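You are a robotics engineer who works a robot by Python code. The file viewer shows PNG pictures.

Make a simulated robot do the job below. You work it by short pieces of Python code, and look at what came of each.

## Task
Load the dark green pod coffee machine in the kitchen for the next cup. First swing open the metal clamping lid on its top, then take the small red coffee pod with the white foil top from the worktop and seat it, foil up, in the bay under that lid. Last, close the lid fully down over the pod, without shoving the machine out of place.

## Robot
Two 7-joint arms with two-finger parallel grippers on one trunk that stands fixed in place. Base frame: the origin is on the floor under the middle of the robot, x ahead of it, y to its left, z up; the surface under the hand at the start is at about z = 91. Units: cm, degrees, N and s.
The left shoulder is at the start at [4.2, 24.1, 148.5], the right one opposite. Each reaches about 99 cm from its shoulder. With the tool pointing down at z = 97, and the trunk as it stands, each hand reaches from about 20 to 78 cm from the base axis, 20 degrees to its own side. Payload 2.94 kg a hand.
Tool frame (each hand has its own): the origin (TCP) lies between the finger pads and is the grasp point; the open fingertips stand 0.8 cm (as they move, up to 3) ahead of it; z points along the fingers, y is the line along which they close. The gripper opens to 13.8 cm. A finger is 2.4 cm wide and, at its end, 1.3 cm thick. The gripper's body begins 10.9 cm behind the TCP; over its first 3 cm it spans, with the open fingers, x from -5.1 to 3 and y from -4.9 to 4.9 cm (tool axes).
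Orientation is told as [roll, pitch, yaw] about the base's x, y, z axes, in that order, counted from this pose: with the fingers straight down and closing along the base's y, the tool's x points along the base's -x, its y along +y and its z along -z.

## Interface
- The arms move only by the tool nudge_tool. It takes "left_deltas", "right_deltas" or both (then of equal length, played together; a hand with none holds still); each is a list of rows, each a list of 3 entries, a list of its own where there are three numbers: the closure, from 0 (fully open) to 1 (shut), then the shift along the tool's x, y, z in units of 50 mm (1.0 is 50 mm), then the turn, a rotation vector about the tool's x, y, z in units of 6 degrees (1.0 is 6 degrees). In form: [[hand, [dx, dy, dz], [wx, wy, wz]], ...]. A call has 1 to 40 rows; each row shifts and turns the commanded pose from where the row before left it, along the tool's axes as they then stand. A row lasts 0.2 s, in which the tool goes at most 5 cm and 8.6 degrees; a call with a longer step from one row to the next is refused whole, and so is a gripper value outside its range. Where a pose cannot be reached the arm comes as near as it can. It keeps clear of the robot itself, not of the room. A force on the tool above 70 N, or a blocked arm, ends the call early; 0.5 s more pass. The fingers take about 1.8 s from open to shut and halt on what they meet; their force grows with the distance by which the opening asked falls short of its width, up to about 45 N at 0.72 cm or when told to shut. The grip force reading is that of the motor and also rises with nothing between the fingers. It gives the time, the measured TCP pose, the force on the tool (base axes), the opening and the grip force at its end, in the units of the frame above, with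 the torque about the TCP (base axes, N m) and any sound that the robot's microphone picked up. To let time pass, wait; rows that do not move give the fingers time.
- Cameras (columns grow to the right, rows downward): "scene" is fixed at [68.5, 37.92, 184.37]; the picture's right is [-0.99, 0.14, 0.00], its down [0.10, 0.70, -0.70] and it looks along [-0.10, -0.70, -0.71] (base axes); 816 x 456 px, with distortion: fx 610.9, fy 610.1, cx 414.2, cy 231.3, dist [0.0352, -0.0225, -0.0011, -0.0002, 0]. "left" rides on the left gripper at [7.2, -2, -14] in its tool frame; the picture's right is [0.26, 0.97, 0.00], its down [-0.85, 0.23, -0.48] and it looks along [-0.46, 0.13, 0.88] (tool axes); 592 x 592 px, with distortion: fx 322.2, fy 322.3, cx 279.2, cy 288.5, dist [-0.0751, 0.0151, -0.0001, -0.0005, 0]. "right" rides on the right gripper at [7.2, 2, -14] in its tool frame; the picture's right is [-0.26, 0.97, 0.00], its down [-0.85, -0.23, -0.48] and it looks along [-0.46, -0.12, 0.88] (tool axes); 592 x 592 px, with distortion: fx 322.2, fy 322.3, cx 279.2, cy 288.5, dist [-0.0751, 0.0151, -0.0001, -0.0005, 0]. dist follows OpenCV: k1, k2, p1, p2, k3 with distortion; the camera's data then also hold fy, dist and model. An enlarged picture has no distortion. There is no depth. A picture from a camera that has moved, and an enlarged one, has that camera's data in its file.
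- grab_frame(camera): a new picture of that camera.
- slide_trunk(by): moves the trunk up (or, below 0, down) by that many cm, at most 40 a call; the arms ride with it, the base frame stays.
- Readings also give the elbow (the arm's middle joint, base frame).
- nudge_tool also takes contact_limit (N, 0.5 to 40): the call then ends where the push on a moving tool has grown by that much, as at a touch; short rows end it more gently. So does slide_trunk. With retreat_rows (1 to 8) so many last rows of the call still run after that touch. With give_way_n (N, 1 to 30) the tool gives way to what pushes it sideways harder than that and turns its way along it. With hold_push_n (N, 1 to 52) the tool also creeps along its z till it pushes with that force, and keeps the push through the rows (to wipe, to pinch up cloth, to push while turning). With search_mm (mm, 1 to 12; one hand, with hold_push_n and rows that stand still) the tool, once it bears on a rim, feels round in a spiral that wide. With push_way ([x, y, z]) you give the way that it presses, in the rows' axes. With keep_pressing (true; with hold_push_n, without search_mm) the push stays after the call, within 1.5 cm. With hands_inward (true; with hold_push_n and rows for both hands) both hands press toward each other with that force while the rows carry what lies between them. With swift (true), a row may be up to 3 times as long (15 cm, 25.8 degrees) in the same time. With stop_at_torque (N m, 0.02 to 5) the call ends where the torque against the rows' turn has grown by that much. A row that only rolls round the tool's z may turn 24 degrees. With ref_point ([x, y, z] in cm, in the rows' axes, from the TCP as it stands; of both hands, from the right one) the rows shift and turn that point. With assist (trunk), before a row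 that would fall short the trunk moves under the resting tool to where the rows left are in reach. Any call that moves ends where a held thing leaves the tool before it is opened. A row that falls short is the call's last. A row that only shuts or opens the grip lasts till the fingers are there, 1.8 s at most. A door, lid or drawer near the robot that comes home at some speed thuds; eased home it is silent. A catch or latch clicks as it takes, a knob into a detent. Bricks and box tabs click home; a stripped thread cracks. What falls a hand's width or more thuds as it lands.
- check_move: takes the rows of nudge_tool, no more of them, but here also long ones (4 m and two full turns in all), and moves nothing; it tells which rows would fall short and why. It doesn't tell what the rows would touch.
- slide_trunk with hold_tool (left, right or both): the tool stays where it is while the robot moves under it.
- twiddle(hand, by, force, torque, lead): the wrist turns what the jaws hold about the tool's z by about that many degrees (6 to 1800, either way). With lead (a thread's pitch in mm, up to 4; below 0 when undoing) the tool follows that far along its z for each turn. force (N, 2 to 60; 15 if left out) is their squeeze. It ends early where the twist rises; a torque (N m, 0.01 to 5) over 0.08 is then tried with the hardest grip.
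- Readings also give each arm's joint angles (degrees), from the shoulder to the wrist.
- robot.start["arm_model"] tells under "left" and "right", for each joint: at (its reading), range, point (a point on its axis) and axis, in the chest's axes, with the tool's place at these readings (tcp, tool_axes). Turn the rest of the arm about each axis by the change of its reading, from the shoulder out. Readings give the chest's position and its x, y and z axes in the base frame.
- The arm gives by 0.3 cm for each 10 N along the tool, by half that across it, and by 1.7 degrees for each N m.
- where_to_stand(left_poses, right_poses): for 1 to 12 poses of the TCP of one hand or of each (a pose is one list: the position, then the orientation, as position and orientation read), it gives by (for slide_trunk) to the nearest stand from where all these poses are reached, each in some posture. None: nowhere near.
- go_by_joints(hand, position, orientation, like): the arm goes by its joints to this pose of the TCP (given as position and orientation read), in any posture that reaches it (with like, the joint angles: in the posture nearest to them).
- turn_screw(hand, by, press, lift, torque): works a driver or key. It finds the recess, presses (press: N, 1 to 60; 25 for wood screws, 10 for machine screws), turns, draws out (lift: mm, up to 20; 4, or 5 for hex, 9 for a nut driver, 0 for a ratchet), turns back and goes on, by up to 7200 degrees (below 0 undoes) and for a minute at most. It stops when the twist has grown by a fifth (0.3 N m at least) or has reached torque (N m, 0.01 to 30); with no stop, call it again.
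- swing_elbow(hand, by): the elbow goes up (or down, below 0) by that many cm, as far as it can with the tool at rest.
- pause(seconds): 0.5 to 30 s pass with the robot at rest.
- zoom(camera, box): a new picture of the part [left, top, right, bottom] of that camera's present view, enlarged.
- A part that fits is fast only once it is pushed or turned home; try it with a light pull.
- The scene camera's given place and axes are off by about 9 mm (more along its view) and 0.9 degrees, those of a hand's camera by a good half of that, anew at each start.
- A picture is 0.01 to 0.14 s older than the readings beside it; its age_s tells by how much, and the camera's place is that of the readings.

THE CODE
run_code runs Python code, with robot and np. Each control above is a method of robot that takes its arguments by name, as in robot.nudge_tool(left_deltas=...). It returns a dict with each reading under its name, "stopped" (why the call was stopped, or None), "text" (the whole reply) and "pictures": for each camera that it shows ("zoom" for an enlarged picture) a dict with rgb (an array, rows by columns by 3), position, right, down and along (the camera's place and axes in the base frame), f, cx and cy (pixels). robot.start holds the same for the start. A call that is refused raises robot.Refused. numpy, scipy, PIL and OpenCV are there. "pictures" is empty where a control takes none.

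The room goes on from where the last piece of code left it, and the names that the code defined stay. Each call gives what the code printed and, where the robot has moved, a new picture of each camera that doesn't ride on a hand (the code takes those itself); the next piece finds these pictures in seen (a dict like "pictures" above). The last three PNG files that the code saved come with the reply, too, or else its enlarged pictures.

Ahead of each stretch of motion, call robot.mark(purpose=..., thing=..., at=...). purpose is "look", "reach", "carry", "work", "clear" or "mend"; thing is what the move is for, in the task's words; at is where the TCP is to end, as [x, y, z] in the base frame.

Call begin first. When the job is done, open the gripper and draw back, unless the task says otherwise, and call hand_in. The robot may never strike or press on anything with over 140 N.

Request:
begin()

```text
The code runs in /workdir/runs/start0.
clock: 0.0
left_position: [50.04, 10.37, 146.75]
left_orientation: [-0.2, 0.0, 0.1]
left_wrist_force: [0.0, -0.4, -0.1]
left_ft_torque: [0.0, 0.04, -0.02]
left_finger_gap: 13.79
left_grasp_force: 0.0
left_joint angles: [101.7, 52.3, -66.1, 84.6, -71.6, 106.7, -121.8]
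left_elbow: [35.71, 40.01, 161.56]
right_position: [58.34, -42.37, 148.79]
right_orientation: [0.1, 0.0, -0.1]
right_wrist_force: [-0.4, -0.2, -0.1]
right_ft_torque: [0.0, 0.02, 0.03]
right_finger_gap: 13.79
right_grasp_force: 0.0
right_joint angles: [118.6, 6.8, 101.1, 82.3, 67.9, 104.8, 111.9]
right_elbow: [37.21, -15.13, 164.27]
trunk travel left (down, up): [-63.1, 10.3]
chest position: [0.1, 0.08, 146.04]
chest axes: [[1.0, -0.0002, -0.0027], [0.0002, 1.0, 0.0], [0.0027, 0.0, 1.0]]
at 0 s; pictures: scene
```

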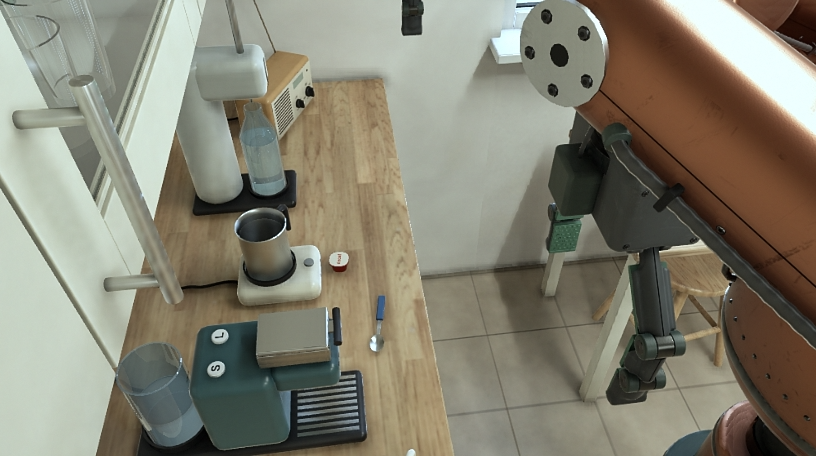

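```python
from PIL import Image
import cv2
print(robot.start.keys())
print(robot.start['arm_model'])
def save(p,name):
    Image.fromarray(np.asarray(p['rgb']).astype(np.uint8)).save(name)
r=robot.zoom(camera='scene',box=[180,230,420,456]); Z1=r['pictures']['zoom']; save(Z1,'z1.png')
print(r['text'])
print({k:v for k,v in Z1.items() if k!='rgb'}, Z1['rgb'].shape)
r=robot.grab_frame(camera='left'); L0=r['pictures']['left']; save(L0,'l0.png');print(r['text'])
print({k:v for k,v in L0.items() if k!='rgb'})
r=robot.grab_frame(camera='right'); R0=r['pictures']['right']; save(R0,'r0.png')
```

```text
dict_keys(['stopped', 'text', 'clock', 'left_position', 'left_orientation', 'left_wrist_force', 'left_ft_torque', 'left_finger_gap', 'left_grasp_force', 'left_joint angles', 'left_elbow', 'right_position', 'right_orientation', 'right_wrist_force', 'right_ft_torque', 'right_finger_gap', 'right_grasp_force', 'right_joint angles', 'right_elbow', 'trunk travel left (down, up)', 'chest position', 'chest axes', 'pictures', 'arm_model'])
{'left': {'at': [101.73, 52.29, -66.12, 84.61, -71.64, 106.7, -121.84], 'range': [[-66.0, 170.0], [-23.0, 147.0], [-147.0, 147.0], [2.0, 144.0], [-164.0, 164.0], [-115.0, 115.0], [-172.0, 172.0]], 'point': [[1.95, 17.5, 0.01], [4.09, 24.11, 2.53], [13.08, 29.73, 6.22], [35.45, 40.1, 15.67], [43.44, 32.95, 19.84], [49.76, 10.39, 26.63], [49.78, 10.38, 21.13]], 'axis': [[0.0001, -0.9553, -0.2955], [-0.2037, -0.2893, 0.9353], [-0.801, -0.5002, -0.3291], [0.4141, -0.0658, -0.9078], [-0.5057, 0.8127, -0.2896], [0.8487, 0.5288, 0.0019], [-0.0028, 0.0009, 1.0]], 'slides': [False, False, False, False, False, False, False], 'tcp': [49.83, 10.36, 0.93], 'tool_axes': [[-1.0, -0.0015, -0.0028], [-0.0015, 1.0, -0.0009], [0.0028, -0.0009, -1.0]]}, 'right': {'at': [118.61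, 6.78, 101.06, 82.3, 67.94, 104.79, 111.93], 'range': [[-66.0, 170.0], [-23.0, 147.0], [-147.0, 147.0], [2.0, 144.0], [-164.0, 164.0], [-115.0, 115.0], [-172.0, 172.0]], 'point': [[1.95, -17.49, 0.01], [3.87, -23.93, 3.1], [13.56, -20.43, 7.56], [36.97, -15.26, 18.61], [43.57, -23.79, 22.61], [58.13, -42.41, 28.67], [58.14, -42.41, 23.17]], 'axis': [[-0.0001, -0.9553, 0.2955], [0.4791, -0.2594, -0.8385], [0.8633, 0.3118, 0.3969], [0.4399, -0.0793, -0.8946], [0.3609, -0.8965, 0.257], [0.9273, 0.3742, 0.003], [0.0034, -0.0005, -1.0]], 'slides': [False, False, False, False, False, False, False], 'tcp': [58.21, -42.42, 2.97], 'tool_axes': [[-1.0, -0.0009, -0.0034], [-0.0009, 1.0, -0.0005], [0.0034, -0.0005, -1.0]]}}
2.01 times; it has an f, cx and cy of its own
{'position': array([ 68.5 ,  37.92, 184.37]), 'right': array([-0.9902,  0.1399,  0.    ]), 'down': array([ 0.0993,  0.7024, -0.7049]), 'along': array([-0.0986, -0.6979, -0.7094]), 'f': 1225.5, 'cx': 635.8, 'cy': 2.5, 'age_s': 0.069} (453, 816, 3)
taken
{'position': array([ 42.68,   8.41, 160.6 ]), 'right': array([-0.2624,  0.9649, -0.001 ]), 'down': array([0.8487, 0.2314, 0.4755]), 'along': array([ 0.4591,  0.124 , -0.8797]), 'f': 322.2, 'cx': 279.2, 'cy': 288.5, 'fy': 322.3, 'dist': array([-0.0751,  0.0151, -0.0001, -0.0005,  0.    ]), 'model': 'radial', 'age_s': 0.044}
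at 0 s; pictures: z1.png, l0.png, r0.png
```

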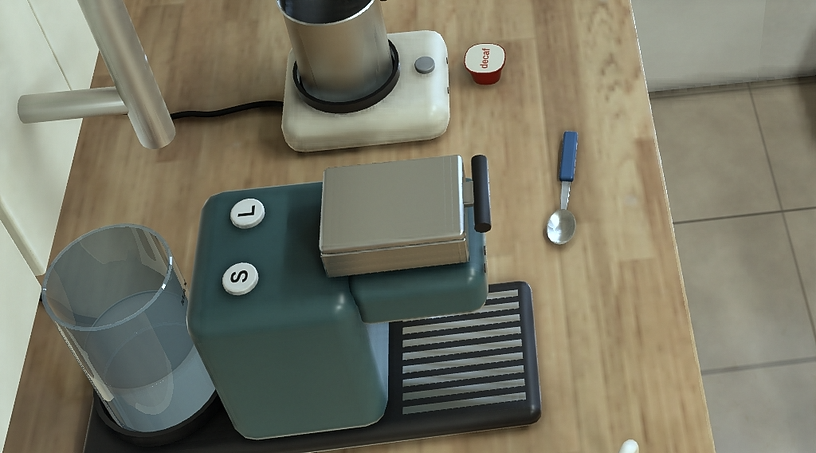

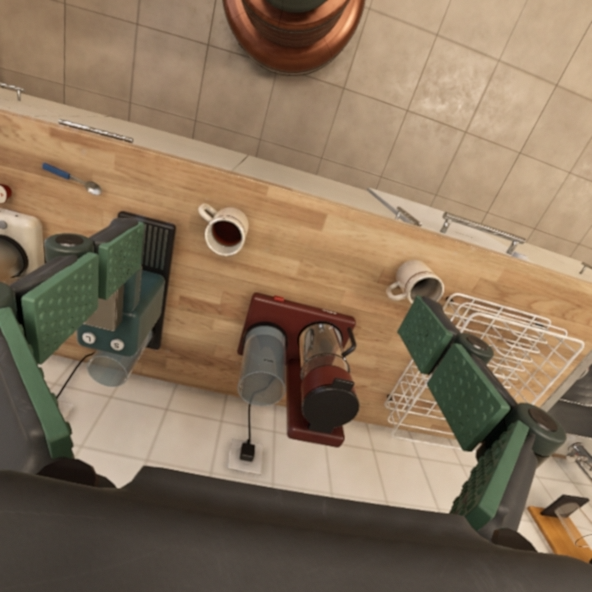

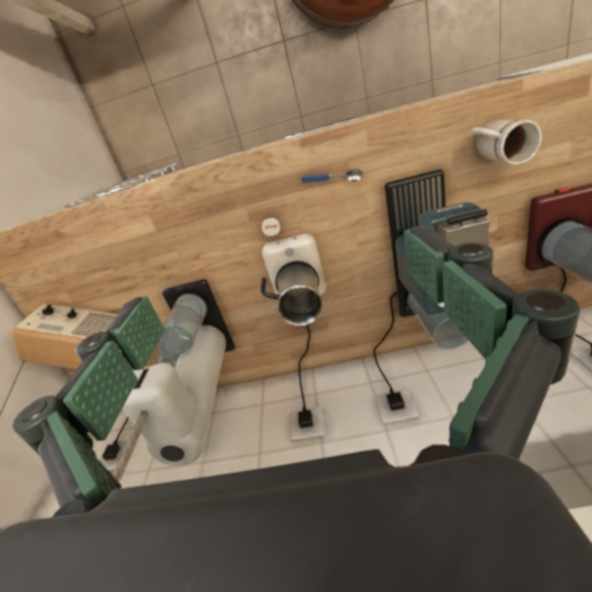

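```python
def zoom(cam,box,name):
    r=robot.zoom(camera=cam,box=box); p=r['pictures']['zoom']; save(p,name); print(name,r['text'],p['rgb'].shape); return p
Z2=zoom('scene',[240,290,375,400],'z2.png')
Z3=zoom('right',[390,170,510,290],'z3.png')
Z4=zoom('left',[50,200,200,390],'z4.png')
```

```text
z2.png 4.12 times; it has an f, cx and cy of its own (453, 816, 3)
z3.png 4.54 times; it has an f, cx and cy of its own (592, 592, 3)
z4.png 2.99 times; it has an f, cx and cy of its own (592, 592, 3)
at 0 s; pictures: z2.png, z3.png, z4.png
```

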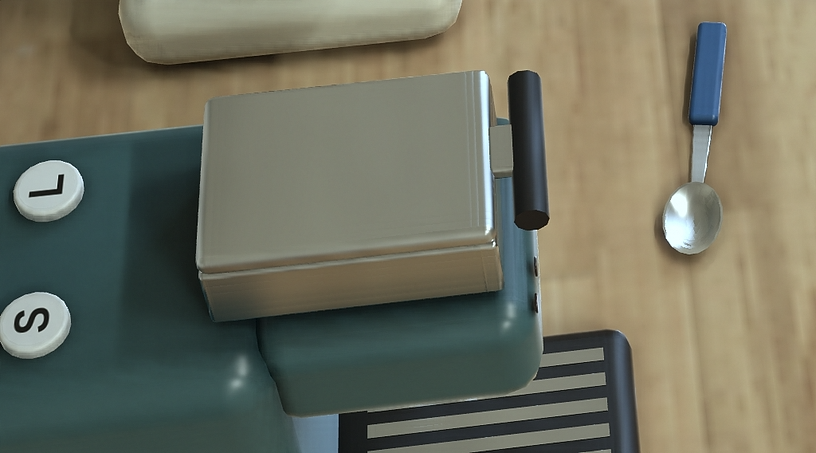

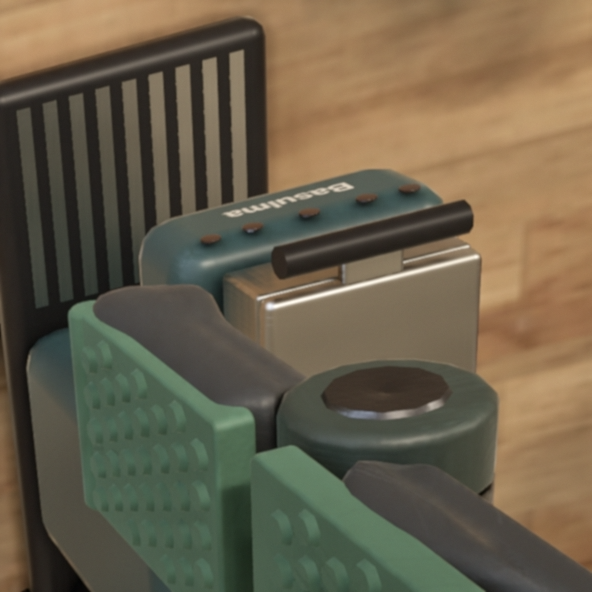

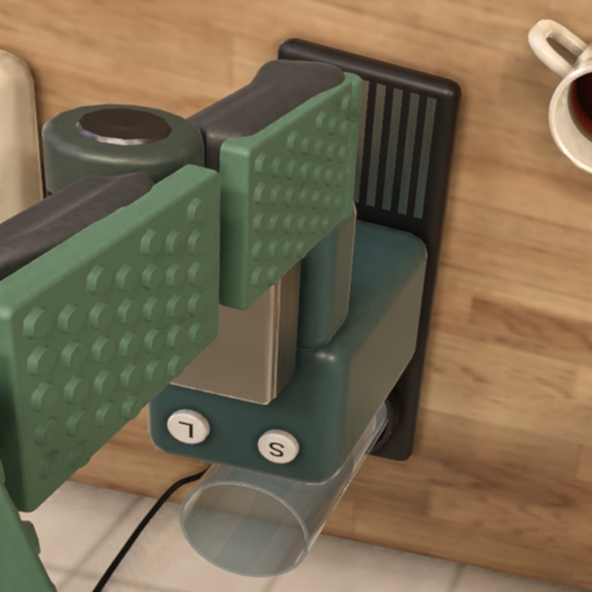

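```python
def ray(p,uv):
    if 'dist' in p and p.get('dist') is not None:
        K=np.array([[p['f'],0,p['cx']],[0,p.get('fy',p['f']),p['cy']],[0,0,1.]])
        x,y=cv2.undistortPoints(np.array([[uv]],float),K,np.array(p['dist'],float))[0,0]
    else:
        x=(uv[0]-p['cx'])/p['f']; y=(uv[1]-p['cy'])/p['f']
    d=np.array(p['right'])*x+np.array(p['down'])*y+np.array(p['along'])
    return np.array(p['position'],float), d/np.linalg.norm(d)
def tri(*obs):
    A=np.zeros((3,3));b=np.zeros(3);R=[ray(p,uv) for p,uv in obs]
    for o,d in R:
        M=np.eye(3)-np.outer(d,d);A+=M;b+=M@o
    X=np.linalg.solve(A,b)
    return X.round(2),[round(float(np.linalg.norm(np.cross(X-o,d))),2) for o,d in R]
def onz(p,uv,z):
    o,d=ray(p,uv); return (o+d*(z-o[2])/d[2]).round(2)
def proj(p,X):
    v=np.array(X,float)-p['position']; x=v@p['right']/(v@p['along']); y=v@p['down']/(v@p['along'])
    if p.get('dist') is not None:
        k1,k2,p1,p2,k3=p['dist']; r2=x*x+y*y; s=1+k1*r2+k2*r2*r2+k3*r2**3
        x,y=x*s+2*p1*x*y+p2*(r2+2*x*x), y*s+p1*(r2+2*y*y)+2*p2*x*y
    return np.array([p['cx']+p['f']*x,p['cy']+p.get('fy',p['f'])*y])
print('bar +y end',tri((Z2,(533,219)),(Z3,(468,216))))
print('bar -y end',tri((Z2,(524,80)),(Z3,(281,262))))
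print('lid front +y',tri((Z2,(492,238)),(Z3,(477,256))))
print('lid front -y',tri((Z2,(485,74)),(Z3,(266,305))))
print('lid rear +y',tri((Z2,(200,262)),(Z4,(269,401))))
print('L',tri((Z2,(48,187)),(Z4,(187,428))))
print('S',tri((Z2,(33,322)),(Z4,(277,447))))
print('spoon bowl',tri((Z2,(692,218)),(L0,(93,187)),(R0,(354,176))))
Z5=zoom('scene',[300,230,380,290],'z5.png')
Z6=zoom('right',[230,190,320,280],'z6.png')
S0=robot.start['pictures']['scene']
```

```text
bar +y end (array([ 72.26, -11.85, 113.31]), [0.15, 0.15])
bar -y end (array([ 72.29, -17.92, 113.15]), [0.17, 0.17])
lid front +y (array([ 73.75, -11.41, 113.19]), [0.24, 0.24])
lid front -y (array([ 73.7 , -18.43, 113.12]), [0.22, 0.22])
lid rear +y (array([ 83.15, -11.53, 113.7 ]), [0.15, 0.15])
L (array([ 89.28, -17.75, 110.63]), [0.28, 0.28])
S (array([ 89.32, -12.13, 110.67]), [0.25, 0.25])
spoon bowl (array([ 66.34, -27.68,  89.46]), [0.15, 0.31, 0.38])
z5.png 7.53 times; it has an f, cx and cy of its own (453, 816, 3)
z6.png 6.52 times; it has an f, cx and cy of its own (592, 592, 3)
at 0 s; pictures: z5.png, z6.png
```

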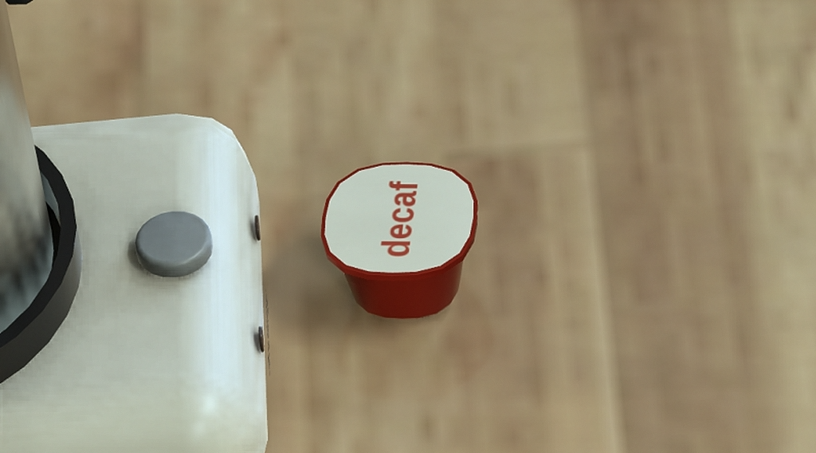

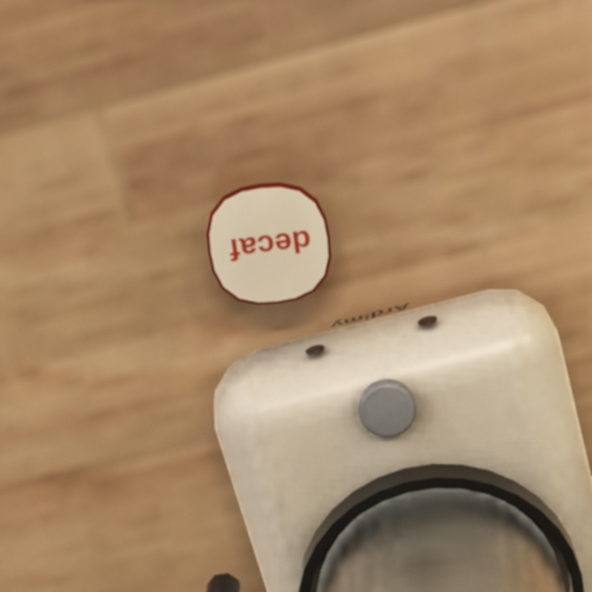

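```python
print('pod',tri((Z5,(400,217)),(Z6,(269,244))))
print('frother button',tri((Z5,(174,238)),(Z6,(387,411))))
def outline(p,box,thr):
    im=np.asarray(p['rgb']).astype(int)
    return im
pz=tri((Z5,(400,217)),(Z6,(269,244)))[0][2]
for uv in [(207,244),(331,244),(269,183),(269,304),(225,197),(314,196),(315,289),(225,290)]:
    print(uv,onz(Z6,uv,pz))
print('text',onz(Z6,(231,250),pz),onz(Z6,(311,242),pz))
for uv in [(321,220),(479,212),(400,162),(400,277)]:
    print(uv,onz(Z5,uv,pz))
print('spoon handle end',tri((Z2,(712,26)),(R0,(302,180)),(L0,(43,166))))
Z7=zoom('scene',[0,0,300,330],'z7.png')
Z8=zoom('right',[230,150,470,390],'z8.png')
```

```text
pod (array([ 72.29, -48.16,  91.23]), [0.34, 0.34])
frother button (array([ 78.16, -45.47,  94.32]), [0.4, 0.4])
(207, 244) [ 72.06 -50.37  91.23]
(331, 244) [ 73.2  -46.17  91.23]
(269, 183) [ 70.54 -47.68  91.23]
(269, 304) [ 74.75 -48.88  91.23]
(225, 197) [ 70.61 -49.29  91.23]
(314, 196) [ 71.39 -46.29  91.23]
(315, 289) [ 74.64 -47.15  91.23]
(225, 290) [ 73.84 -50.24  91.23]
text [ 72.49 -49.62  91.23] [ 72.95 -46.83  91.23]
(321, 220) [ 74.13 -48.16  91.23]
(479, 212) [ 69.84 -47.85  91.23]
(400, 162) [ 71.87 -50.03  91.23]
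(400, 277) [ 72.1  -45.78  91.23]
spoon handle end (array([ 64.38, -38.9 ,  89.11]), [0.26, 0.32, 0.22])
z7.png 1.38 times; it has an f, cx and cy of its own (453, 816, 3)
z8.png 2.38 times; it has an f, cx and cy of its own (592, 592, 3)
at 0 s; pictures: z7.png, z8.png
```

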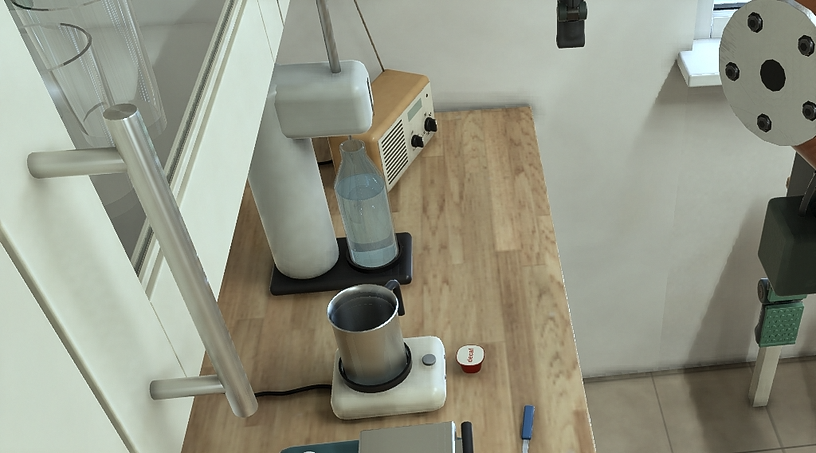

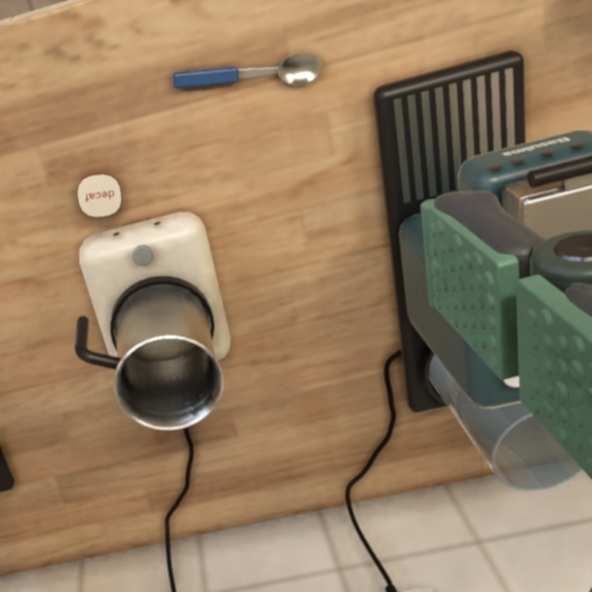

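```python
def zq(cam,box):
    return robot.zoom(camera=cam,box=box)['pictures']['zoom']
TR0=[zq('right',[x,y,x+200,y+200]) for y in (50,200) for x in (0,130,260,390)]
TL0=[zq('left',[x,y,x+200,y+200]) for y in (90,250) for x in (0,130,260,390)]
F1=zoom('right',[390,210,520,370],'f1.png')
F2=zoom('right',[50,285,180,445],'f2.png')
F3=zoom('scene',[520,185,610,265],'f3.png')
for s in (1,-1):
  for x in (1.2,-1.2):
    P=np.array(robot.start['right_position'])+[x,s*6.9,-0.8]
    print(s,x,proj(F1 if s>0 else F2,P), proj(S0,P))
    P=np.array(robot.start['left_position'])+[x,s*6.9,-0.8]
    print('   left in scene',proj(F3,P),proj(S0,P))
for uv in [(191,100),(97,456),(150,255)]:
    o,d=ray(S0,uv); print(uv,[(o+d*(x-o[0])/d[0]).round(1) for x in (78,80,82,84)])
```

```text
f1.png 3.54 times; it has an f, cx and cy of its own (592, 592, 3)
f2.png 3.52 times; it has an f, cx and cy of its own (592, 592, 3)
f3.png 5.66 times; it has an f, cx and cy of its own (453, 816, 3)
1 1.2 [138.69927479 214.03880631] [403.19612021  20.42745598]
   left in scene [ 688.8563821  1127.97439061] [615.16108369 384.7259916 ]
1 -1.2 [126.87109111  55.66235195] [421.89304783  19.18970398]
   left in scene [ 871.18206575 1104.37280174] [647.72478346 380.65427225]
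-1 1.2 [495.17981717 143.74525664] [390.82183768 -24.74014411]
   left in scene [357.09600635 338.08498089] [555.87846977 244.76250043]
-1 -1.2 [426.81147885  16.01765508] [407.53019534 -25.71539975]
   left in scene [507.91170166 322.26430405] [582.68063491 241.95943019]
(191, 100) [array([ 78. ,   2.3, 162.2]), array([ 80. ,  -5.2, 157.6]), array([ 82. , -12.7, 152.9]), array([ 84. , -20.2, 148.2])]
(97, 456) [array([ 78. ,  27. , 163.8]), array([ 80. ,  24.7, 159.5]), array([ 82. ,  22.4, 155.2]), array([ 84. ,  20.1, 150.8])]
(150, 255) [array([ 78. ,  16.9, 163.2]), array([ 80. ,  12.5, 158.8]), array([ 82. ,   8.1, 154.3]), array([ 84. ,   3.7, 149.9])]
at 0 s; pictures: f1.png, f2.png, f3.png
```

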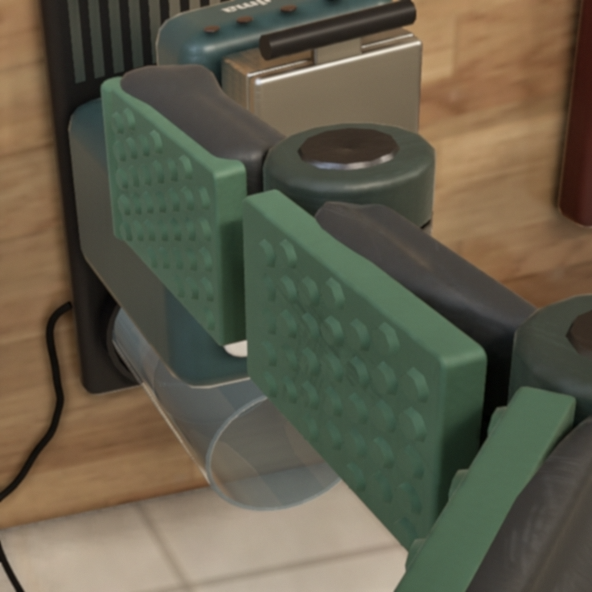

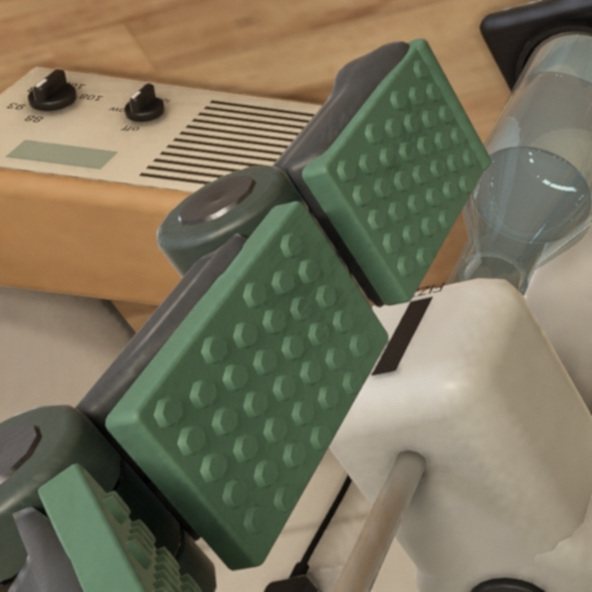

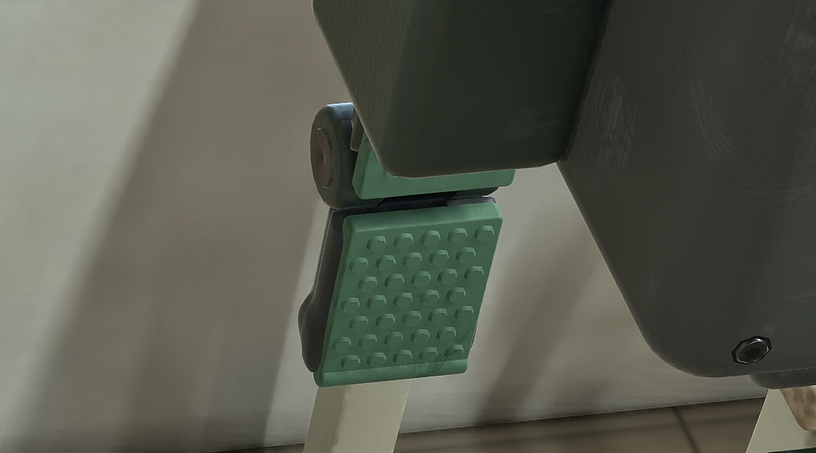

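```python
F4=zq('left',[60,200,190,330]); F5=zq('left',[370,270,500,400])
Image.fromarray(np.hstack([F4['rgb'],F5['rgb']]).astype(np.uint8)).save('f45.png')
F6=zoom('scene',[370,0,450,60],'f6.png')
F7=zoom('scene',[580,350,680,425],'f7.png')
for s in (1,-1):
  for x in (1.2,-1.2):
    P=np.array(robot.start['left_position'])+[x,s*6.9,-0.8]
    print(s,x,proj(F5 if s>0 else F4,P),proj(F7,P), proj(F6,np.array(robot.start['right_position'])+[x,s*6.9,-0.8]))
```

```text
f6.png 7.63 times; it has an f, cx and cy of its own (453, 816, 3)
f7.png 6.04 times; it has an f, cx and cy of its own (453, 816, 3)
1 1.2 [ 94.16672036 268.70390484] [319.85686704 209.64057331] [356.48806124 153.63608704]
1 -1.2 [177.08043168 114.61436965] [514.46694265 184.44880162] [498.40141202 144.28122852]
-1 1.2 [379.99725163 328.88383396] [ -34.25622617 -633.46849764] [ 262.931507   -185.90583731]
-1 -1.2 [394.08462003 137.21949771] [ 126.72084124 -650.35510985] [ 389.52630903 -193.31890984]
at 0 s; pictures: f45.png, f6.png, f7.png
```

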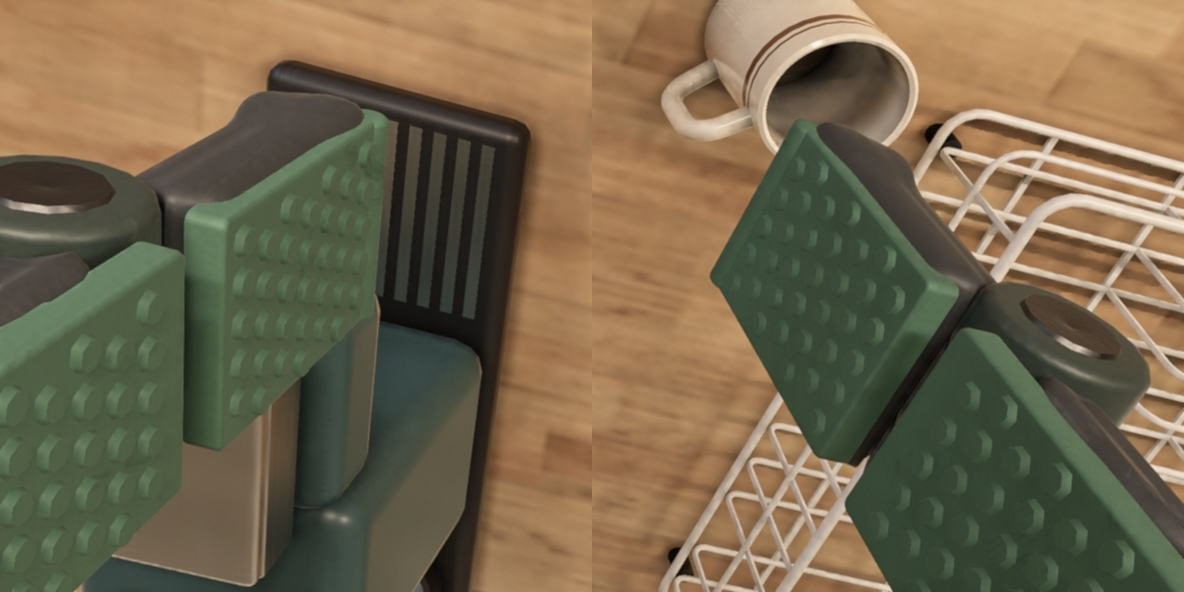

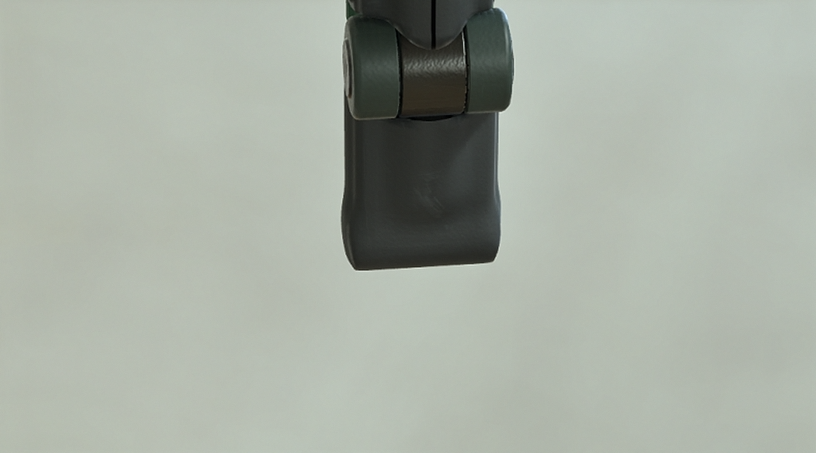

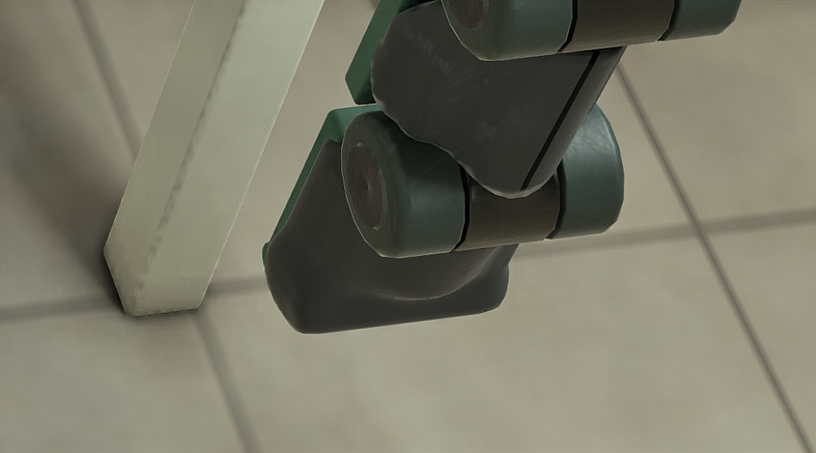

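```python
from scipy.spatial.transform import Rotation as Rot
from scipy.optimize import least_squares
for p in [S0,Z1,Z2,Z5,Z7,F3,F6,F7]: p['cam']='scene'
for p in [L0,Z4,F4,F5]+TL0: p['cam']='left'
for p in [R0,Z3,Z6,Z8,F1,F2]+TR0: p['cam']='right'
def zq(cam,box):
    p=robot.zoom(camera=cam,box=[int(b) for b in box])['pictures']['zoom']; p['cam']=cam; return p
def zoom(cam,box,name):
    p=zq(cam,box); save(p,name); return p
def grab(cam,name=None):
    p=robot.grab_frame(camera=cam)['pictures'][cam]; p['cam']=cam
    if name: save(p,name)
    return p
COR={'scene':np.zeros(6),'left':np.zeros(6),'right':np.zeros(6)}
def cp(p,C=None):
    c=(C or COR)[p['cam']]
    M=np.array([p['right'],p['down'],p['along']]).T
    M2=M@Rot.from_rotvec(np.radians(c[:3])).as_matrix()
    q=dict(p); q['position']=np.array(p['position'])+M@c[3:]; q['right'],q['down'],q['along']=M2.T
    return q
R_0=np.diag([-1.,1,-1])
def Rof(o): return Rot.from_euler('xyz',o,degrees=True).as_matrix()@R_0
def Oof(R): return Rot.from_matrix(R@R_0.T).as_euler('xyz',degrees=True)
def tp(r,h,v): return np.array(r[h+'_position'])+Rof(r[h+'_orientation'])@np.array(v,float)
st=robot.start
known=[(F1,(103,83),tp(st,'right',[1.17,6.9,.8]),.1),(F1,(114,235),tp(st,'right',[-1.17,6.9,.8]),.1),
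(F2,(424,40),tp(st,'right',[1.17,-6.9,.8]),.1),(F2,(492,163),tp(st,'right',[-1.17,-6.9,.8]),.1),
(F3,(318,386),tp(st,'left',[-1.17,-6.9,.8]),.12),(F3,(467,371),tp(st,'left',[1.17,-6.9,.8]),.12),
(F4,(387,117),tp(st,'left',[1.17,-6.9,.8]),.1),(F5,(797-592,120),tp(st,'left',[1.17,6.9,.8]),.1),(F5,(710-592,276),tp(st,'left',[-1.17,6.9,.8]),.1),
(F6,(424,266),tp(st,'right',[0,8.1,.7]),.2),(F7,(400,321),tp(st,'left',[0,8.1,.7]),.2)]
pts={'barP':[(Z2,(533,219)),(Z3,(468,216))],'barM':[(Z2,(524,80)),(Z3,(281,262))],
'lidFP':[(Z2,(492,238)),(Z3,(477,256))],'lidFM':[(Z2,(485,74)),(Z3,(266,305))],'lidRP':[(Z2,(200,262)),(Z4,(269,401))],
'L':[(Z2,(48,187)),(Z4,(187,428))],'S':[(Z2,(33,322)),(Z4,(277,447))],
'bowl':[(Z2,(692,218)),(L0,(93,187)),(Z8,(299,70))],
'spoonend':[(Z2,(712,24)),(Z8,(173,80)),(L0,(42.5,166))],'spoonmid':[(Z2,(704,120)),(Z8,(239,74)),(L0,(71,176))],
'pod':[(Z5,(400,217)),(Z6,(269,244))],'fbtn':[(Z5,(174,238)),(Z6,(387,411))],
'trayM':[(Z2,(603,348)),(Z3,(17,111))],'trayP':[(Z1,(525,400)),(Z3,(244,50)),(F4,(496,148))],'trayP2':[(Z1,(403,414)),(F4,(474,320))]}
def bundle(verbose=True,zc={}):
    names=list(pts); X0=np.array([tri(*[(cp(p),uv) for p,uv in pts[n]])[0] for n in names])
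    cams=['scene','left','right']
    def res(v):
        C={c:v[6*i:6*i+6] for i,c in enumerate(cams)}; X=v[18:].reshape(-1,3); r=[]
        r+=list(C['scene']/[.55,.55,.55,.5,.5,.9]); r+=list(C['left']/.32); r+=list(C['right']/.32)
        cache={}
        def c_(p):
            if id(p) not in cache: cache[id(p)]=cp(p,C)
            return cache[id(p)]
        for p,uv,P,s in known:
            q=c_(p); d=(P-q['position'])@q['along']; r+=list((proj(q,P)-uv)/q['f']*d/s)
        for n,P in zip(names,X):
            for p,uv in pts[n]:
                q=c_(p); d=(P-q['position'])@q['along']; r+=list((proj(q,P)-uv)/q['f']*d/(0.03+0.0007*d))
            if n in zc: r.append((P[2]-zc[n][0])/zc[n][1])
        return np.array(r)
    s=least_squares(res,np.r_[np.concatenate([COR[c] for c in cams]),X0.ravel()],loss='soft_l1')
    for i,c in enumerate(cams): COR[c]=s.x[6*i:6*i+6]
    out=dict(zip(names,s.x[18:].reshape(-1,3)))
    if verbose:
        print('cost',s.cost,{c:COR[c].round(2) for c in cams})
        for n in names: print(n,tri(*[(cp(p),uv) for p,uv in pts[n]]))
        print(res(s.x)[18:18+2*len(known)].round(1))
    return out
W=bundle()
```

```text
cost 15.393610865945547 {'scene': array([ 0.35,  0.  , -0.09,  0.28, -0.45, -1.27]), 'left': array([ 0.21, -0.35, -0.44, -0.04,  0.08,  0.42]), 'right': array([ 0.04,  0.05,  0.28,  0.17, -0.31, -0.3 ])}
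barP (array([ 71.86, -11.96, 114.28]), [0.01, 0.01])
barM (array([ 71.86, -17.99, 114.21]), [0.03, 0.03])
lidFP (array([ 73.36, -11.52, 114.14]), [0.07, 0.07])
lidFM (array([ 73.26, -18.5 , 114.18]), [0.01, 0.01])
lidRP (array([ 82.96, -11.68, 114.29]), [0.08, 0.08])
L (array([ 89.14, -17.92, 111.22]), [0.01, 0.01])
S (array([ 89.22, -12.36, 111.12]), [0.02, 0.02])
bowl (array([ 65.93, -27.48,  91.09]), [0.03, 0.08, 0.06])
spoonend (array([ 63.94, -38.5 ,  91.1 ]), [0.03, 0.12, 0.14])
spoonmid (array([ 64.85, -32.67,  90.96]), [0.2, 0.07, 0.24])
pod (array([ 71.7 , -47.65,  93.22]), [0.0, 0.0])
fbtn (array([ 77.53, -45.08,  96.06]), [0.02, 0.02])
trayM (array([ 70.34, -20.07,  93.03]), [0.01, 0.01])
trayP (array([70.45, -9.81, 93.  ]), [0.02, 0.07, 0.05])
trayP2 (array([80.21, -9.79, 93.39]), [0.04, 0.04])
[ 0.1  0.2  0.4 -0.1 -0.1 -0.  -0.4 -0.3  0.5 -0.  -0.2 -0.1  0.5  1.1
 -0.3 -0.2 -0.  -0.5 -0.1 -0.6 -0.1 -0.1]
at 0 s; pictures: none, as the robot has not moved
```

```python
from scipy.spatial.transform import Slerp
print('wall',onz(cp(R0),(260,379),90.6),onz(cp(R0),(380,353),90.6),'front edge',onz(cp(R0),(260,146),90.6),onz(cp(R0),(450,96),90.6))
for uv in [(191,100),(97,456)]:
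    o,d=ray(cp(S0),uv); print(uv,[(o+d*(x-o[0])/d[0]).round(1) for x in (80,82,84,86)])
print('jug rim',tri((cp(S0),(262,224)),(cp(Z8),(169,382))))
LAST=dict(robot.start)
def pose(h='right'): return np.array(LAST[h+'_position'],float),Rof(LAST[h+'_orientation'])
def rows_from(path,p0=None,R0_=None):
    p,R=pose() if p0 is None else (p0,R0_)
    rows=[]
    for q,Q,g in path:
        rows.append([float(np.clip(g,0,1)),(R.T@(q-p)/5).tolist(),(np.degrees(Rot.from_matrix(R.T@Q).as_rotvec())/6).tolist()]); p,R=q,Q
    return rows
def clo(gap): return 1-gap/13.8
def bez(P,s):
    P=[np.array(x,float) for x in P]
    while len(P)>1: P=[a+(b-a)*s for a,b in zip(P[:-1],P[1:])]
    return P[0]
def sm(t): t=np.clip(t,0,1); return t*t*(3-2*t)
def curve(ctrl,R1,g0,g1,n,rwin=(0,1),gwin=(0,.8),start=None):
    p,R=start or pose(); sl=Slerp([0,1],Rot.from_matrix([R,R1])); out=[]
    for i in range(1,n+1):
        t=i/n
        out.append((bez([p]+list(ctrl),sm(t)),sl(sm((t-rwin[0])/(rwin[1]-rwin[0]))).as_matrix(),g0+(g1-g0)*np.clip((t-gwin[0])/(gwin[1]-gwin[0]),0,1)))
    return out
def run(path,**kw):
    global LAST
    rows=rows_from(path) if isinstance(path[0],tuple) else path
    r=robot.nudge_tool(right_deltas=rows,**kw); LAST={**LAST,**r}
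    print('\n'.join(l for l in r['text'].split('\n') if not l.startswith(('left_','chest axes','trunk'))))
    return r
BAR=np.array([71.86,-14.97,114.25])
Rg=Rof([0,-55,0])
pre=BAR-Rg@np.array([0.4,0,2.3+6])
path=curve([[56,-22,135],pre],Rg,0,clo(8),18)
rows=rows_from(path); print(pre,max(np.linalg.norm(r[1]) for r in rows),max(np.linalg.norm(r[2]) for r in rows))
more=[(BAR-Rg@[0.4,0,2.3],Rg,.5),(np.array([73,-15,123.]),Rof([0,-50,0]),.5),(np.array([84,-15,126.5]),Rof([0,-42,0]),.5),(np.array([68,-22,128]),Rof([0,-42,0]),.5),(np.array([67,-47,106]),Rof([0,-22,-9]),.5),(np.array([70.8,-47.5,95.5]),Rof([0,-22,-9]),.5),(np.array([69,-40,120]),Rof([0,-22,-9]),.5),(np.array([77,-15,121]),Rof([0,-22,0]),.5),(np.array([77,-15,116]),Rof([0,-22,0]),.5)]
print(robot.check_move(right_deltas=rows_from(path+more))['text'])
```

```text
wall [117.26 -64.33  90.6 ] [117.04 -27.87  90.6 ] front edge [ 55.05 -45.27  90.6 ] [55.61 -5.83 90.6 ]
(191, 100) [array([ 80. ,  -5.5, 158.6]), array([ 82. , -13. , 153.9]), array([ 84. , -20.5, 149.3]), array([ 86. , -28.1, 144.7])]
(97, 456) [array([ 80. ,  24.9, 160.3]), array([ 82. ,  22.6, 155.9]), array([ 84. ,  20.3, 151.6]), array([ 86. ,  17.9, 147.3])]
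jug rim (array([ 84.64, -44.95, 107.49]), [0.0, 0.0])
[ 65.29046861 -14.97       119.33834524] 0.6865732528481061 0.7607464248815855
right hand would fall short: row 10, 11, 12, 13, 14, 15, 16, 17, 18, 19, 20, 21, 22 (row 10: joint 2, 3 at its end (1 is at the shoulder); short by 0.5 cm and 1.0 degrees; another posture of the arm reaches the last pose; with assist the robot looks for a place from which the rows are in reach)
at 0 s; pictures: scene
```

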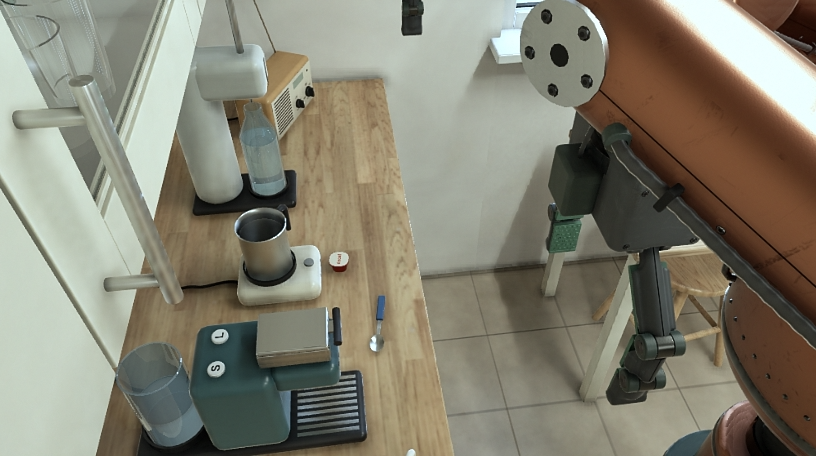

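```python
AM=robot.start['arm_model']
def fk(h,q,chest=None):
    m=AM[h]; cpos=np.array(LAST['chest position'] if chest is None else chest); CA=np.array(LAST['chest axes']).T
    R=np.eye(3); t=np.zeros(3); J=[]
    for i in range(7):
        p=np.array(m['point'][i]); a=np.array(m['axis'][i]); J.append(cpos+CA@(R@p+t))
        Ri=Rot.from_rotvec(a/np.linalg.norm(a)*np.radians(q[i]-m['at'][i])).as_matrix()
        t=R@(p-Ri@p)+t; R=R@Ri
    return cpos+CA@(R@np.array(m['tcp'])+t), CA@R@np.array(m['tool_axes']).T, np.array(J)
def ik(h,p,R,q0,w=0.002,chest=None):
    rg=np.array(AM[h]['range'])
    def f(q):
        a,b,_=fk(h,q,chest); return np.r_[a-p,np.degrees(Rot.from_matrix(b@R.T).as_rotvec())*.5,w*(q-q0)]
    s=least_squares(f,np.clip(q0,rg[:,0]+1,rg[:,1]-1),bounds=(rg[:,0],rg[:,1]))
    return s.x,np.linalg.norm(s.fun[:6])
print(fk('right',AM['right']['at']))
rng=np.random.default_rng(0)
rg=np.array(AM['right']['range'])
for nm,(p,R) in {'pre':(pre,Rg),'pod':more[5][:2],'bay':more[8][:2]}.items():
    print(nm); out=[]
    for k in range(16):
        q,e=ik('right',p,R,rng.uniform(rg[:,0],rg[:,1]))
        if e<.1: out.append((q.round(),fk('right',q)[2][3].round()))
    for o in sorted(out,key=lambda o:o[0][2]): print('  ',*o)
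pl=curve([[56,-8,135],pre],Rg,0,clo(8),18,start=pose('left'))
print(robot.check_move(left_deltas=rows_from(pl+more[:3],*pose('left')))['text'])
print(robot.check_move(right_deltas=rows_from(more[4:]))['text'])
```

```text
(array([ 58.309535, -42.351642, 148.852833]), array([[-1.00000936e+00, -7.01350000e-04,  6.99900000e-04],
       [-7.00000000e-04,  1.00000018e+00, -5.00680000e-04],
       [-7.00000000e-04, -4.97570000e-04, -1.00000918e+00]]), array([[  2.046529, -17.41039 , 146.044735],
       [  3.973584, -23.850774, 149.129551],
       [ 13.676326, -20.352712, 153.563388],
       [ 37.117195, -15.187394, 164.550181],
       [ 43.726289, -23.718714, 168.532361],
       [ 58.298927, -42.341626, 174.553049],
       [ 58.294077, -42.341628, 169.053022]]))
pre
   [  89.   54.  -97.  112. -150.   64.  -79.] [ 36. -43. 153.]
   [ 47.  48. -65. 119.   8. -78.  82.] [ 29. -47. 131.]
   [ 46.  47. -63. 118.   7. -78.  80.] [ 29. -47. 130.]
   [  51.   49.  -49.  113. -158.   77. -113.] [ 31. -47. 134.]
pod
   [  78.   48. -147.   52.   -9.   17.  162.] [ 36. -44. 144.]
   [  75.   50. -138.   49.  -26.   20.  172.] [ 35. -45. 143.]
   [ 43.  50. -55.  65.  56. -53.  36.] [ 27. -49. 130.]
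   [  46.   49.  -50.   43. -109.   50. -172.] [ 29. -48. 131.]
   [ 34.  35. -21.  61.  36. -66.  19.] [ 26. -43. 122.]
   [ 35.  23.   1.  58.  19. -72.   7.] [ 27. -37. 120.]
   [ 38.  14.  19.  55.   4. -73.  -4.] [ 29. -32. 120.]
   [  35.   25.   20.   50. -164.   70.  167.] [ 27. -39. 121.]
   [ 64.   2.  90.  45. -49. -59. -33.] [ 37. -23. 130.]
   [ 62.   0. 102.  64. 137.  62. 124.] [ 36. -22. 127.]
   [ 75.   7. 124.  42. -77. -46. -39.] [ 40. -24. 136.]
bay
   [ 106.   32. -129.   77.  104.  -35.   62.] [ 40. -28. 159.]
   [  99.   37. -115.   78.   92.  -44.   64.] [ 40. -32. 155.]
   [  92.   40. -103.   78.   83.  -53.   63.] [ 40. -35. 152.]
   [  90.   38.  -99.   54.  -83.   54. -145.] [ 40. -34. 150.]
   [  88.   38.  -96.   54.  -86.   56. -144.] [ 40. -34. 150.]
   [ 79.  39. -82.  78.  70. -66.  60.] [ 39. -37. 145.]
   [ 71.  37. -68.  77.  61. -74.  56.] [ 39. -37. 140.]
   [  64.   29.  -35.   56. -135.   82. -154.] [ 38. -34. 135.]
   [ 72. -23.  71.  75. 131.  83. 150.] [ 33.  -6. 133.]
   [111. -14. 145.  78.  92.  47. 135.] [ 36.  -4. 152.]
   [112. -13. 147.  78.  90.  46. 135.] [ 36.  -4. 153.]
   [112. -13. 147.  78.  90.  46. 135.] [ 36.  -4. 153.]
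left hand would fall short: row 21 (row 21: joint 4 at its end (1 is at the shoulder); short by 1.5 cm and 1.0 degrees; no clear posture reaches the last pose from here; it does with the tool turned by [-16.0, -21.0, -14.0] degrees about the base axes; with assist the robot looks for a place from which the rows are in reach)
every row is in reach
at 0 s; pictures: scene
```

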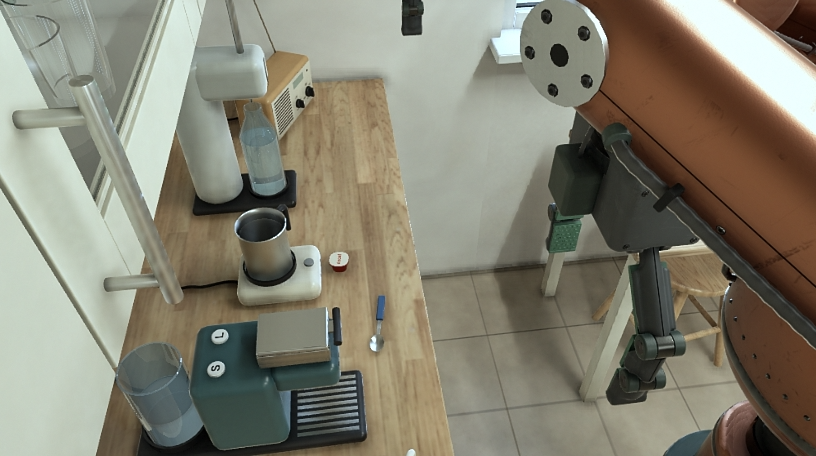

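```python
def rows_for(h,path): return rows_from(path,*pose(h))
def show(r,h):
    print('stopped:',r['stopped']); o='right_' if h=='left' else 'left_' if h=='right' else 'zzz'
    print('\n'.join(l for l in r['text'].split('\n') if not l.startswith((o,'chest axes','trunk'))))
def run(h,path,**kw):
    global LAST
    rows=rows_for(h,path) if isinstance(path[0],tuple) else path
    r=robot.nudge_tool(**{h+'_deltas':rows},**kw); LAST={**LAST,**r}; show(r,h); return r
HINGE=np.array([83.0,-14.97,113.5])
def barat(phi): return HINGE+Rot.from_euler('y',phi,degrees=True).apply(BAR-HINGE)
OFF=np.array([0.4,0,2.3])
pre=BAR-Rg@(OFF+[0,0,4.5])
pl=curve([[55,-8,132],pre-Rg[:,2]*3,pre],Rg,0,clo(8),18,start=pose('left'))
arc=[(barat(a)-Rg@OFF,Rg,.6) for a in range(0,121,10)]
print([a[0].round(1) for a in arc[-4:]])
t=robot.check_move(left_deltas=rows_for('left',pl+arc))['text'];print(t)
rows=rows_for('left',pl);print(max(np.linalg.norm(r[1]) for r in rows),max(np.linalg.norm(r[2]) for r in rows))
```

```text
[array([ 82.1, -15. , 126.3]), array([ 84., -15., 126.]), array([ 85.9, -15. , 125.4]), array([ 87.6, -15. , 124.4])]
left hand would fall short: row 31 (row 31: joint 4 at its end (1 is at the shoulder); short by 1.8 cm and 0.0 degrees; the last pose is in reach with the trunk moved by -5.0 cm; with assist the robot looks for a place from which the rows are in reach)
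0.8471055276239242 0.7607486958996549
at 0 s; pictures: scene
```

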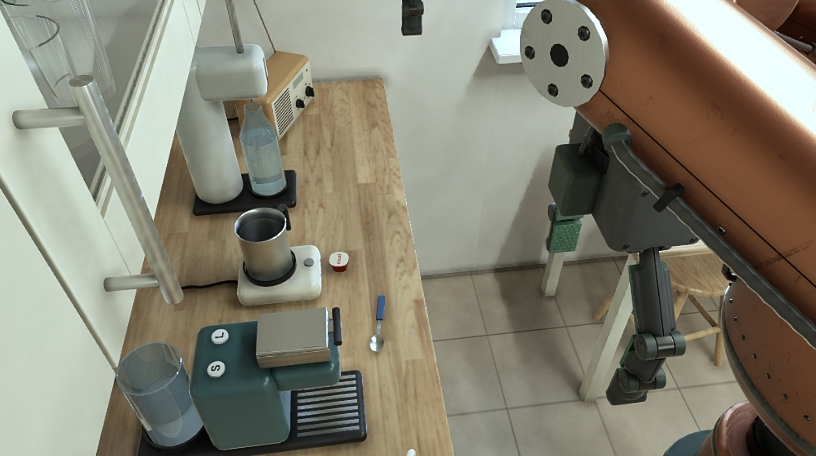

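```python
robot.mark(purpose='reach',thing='metal clamping lid',at=(BAR-Rg@OFF).round(1).tolist())
r1=run('left',pl); print(pre)
L1=grab('left','l1.png')
u=proj(cp(L1),BAR); print(u)
ZL1=zoom('left',[u[0]-130,u[1]-110,u[0]+130,u[1]+150],'zl1.png')
ZS1=zoom('scene',[290,270,450,380],'zs1.png')
ZR1=zq('right',[400,130,540,270])
```

```text
stopped: None
clock: 4.0
left_position: [66.53, -14.88, 118.39]
left_orientation: [0.1, -55.0, -0.1]
left_wrist_force: [1.1, 0.4, -0.1]
left_ft_torque: [0.03, 0.02, 0.0]
left_finger_gap: 8.17
left_grasp_force: 0.1
left_joint angles: [98.8, 9.4, -96.8, 74.2, -136.0, 69.8, -76.5]
left_elbow: [40.6, 14.94, 150.87]
left joints allow a turn about the tool's z of: [110.0, -270.0]
chest position: [0.19, 0.05, 145.9]
[ 66.51919667 -14.97       118.47798058]
[282.21324251 233.77314466]
at 4 s; pictures: scene, l1.png, zl1.png, zs1.png
```

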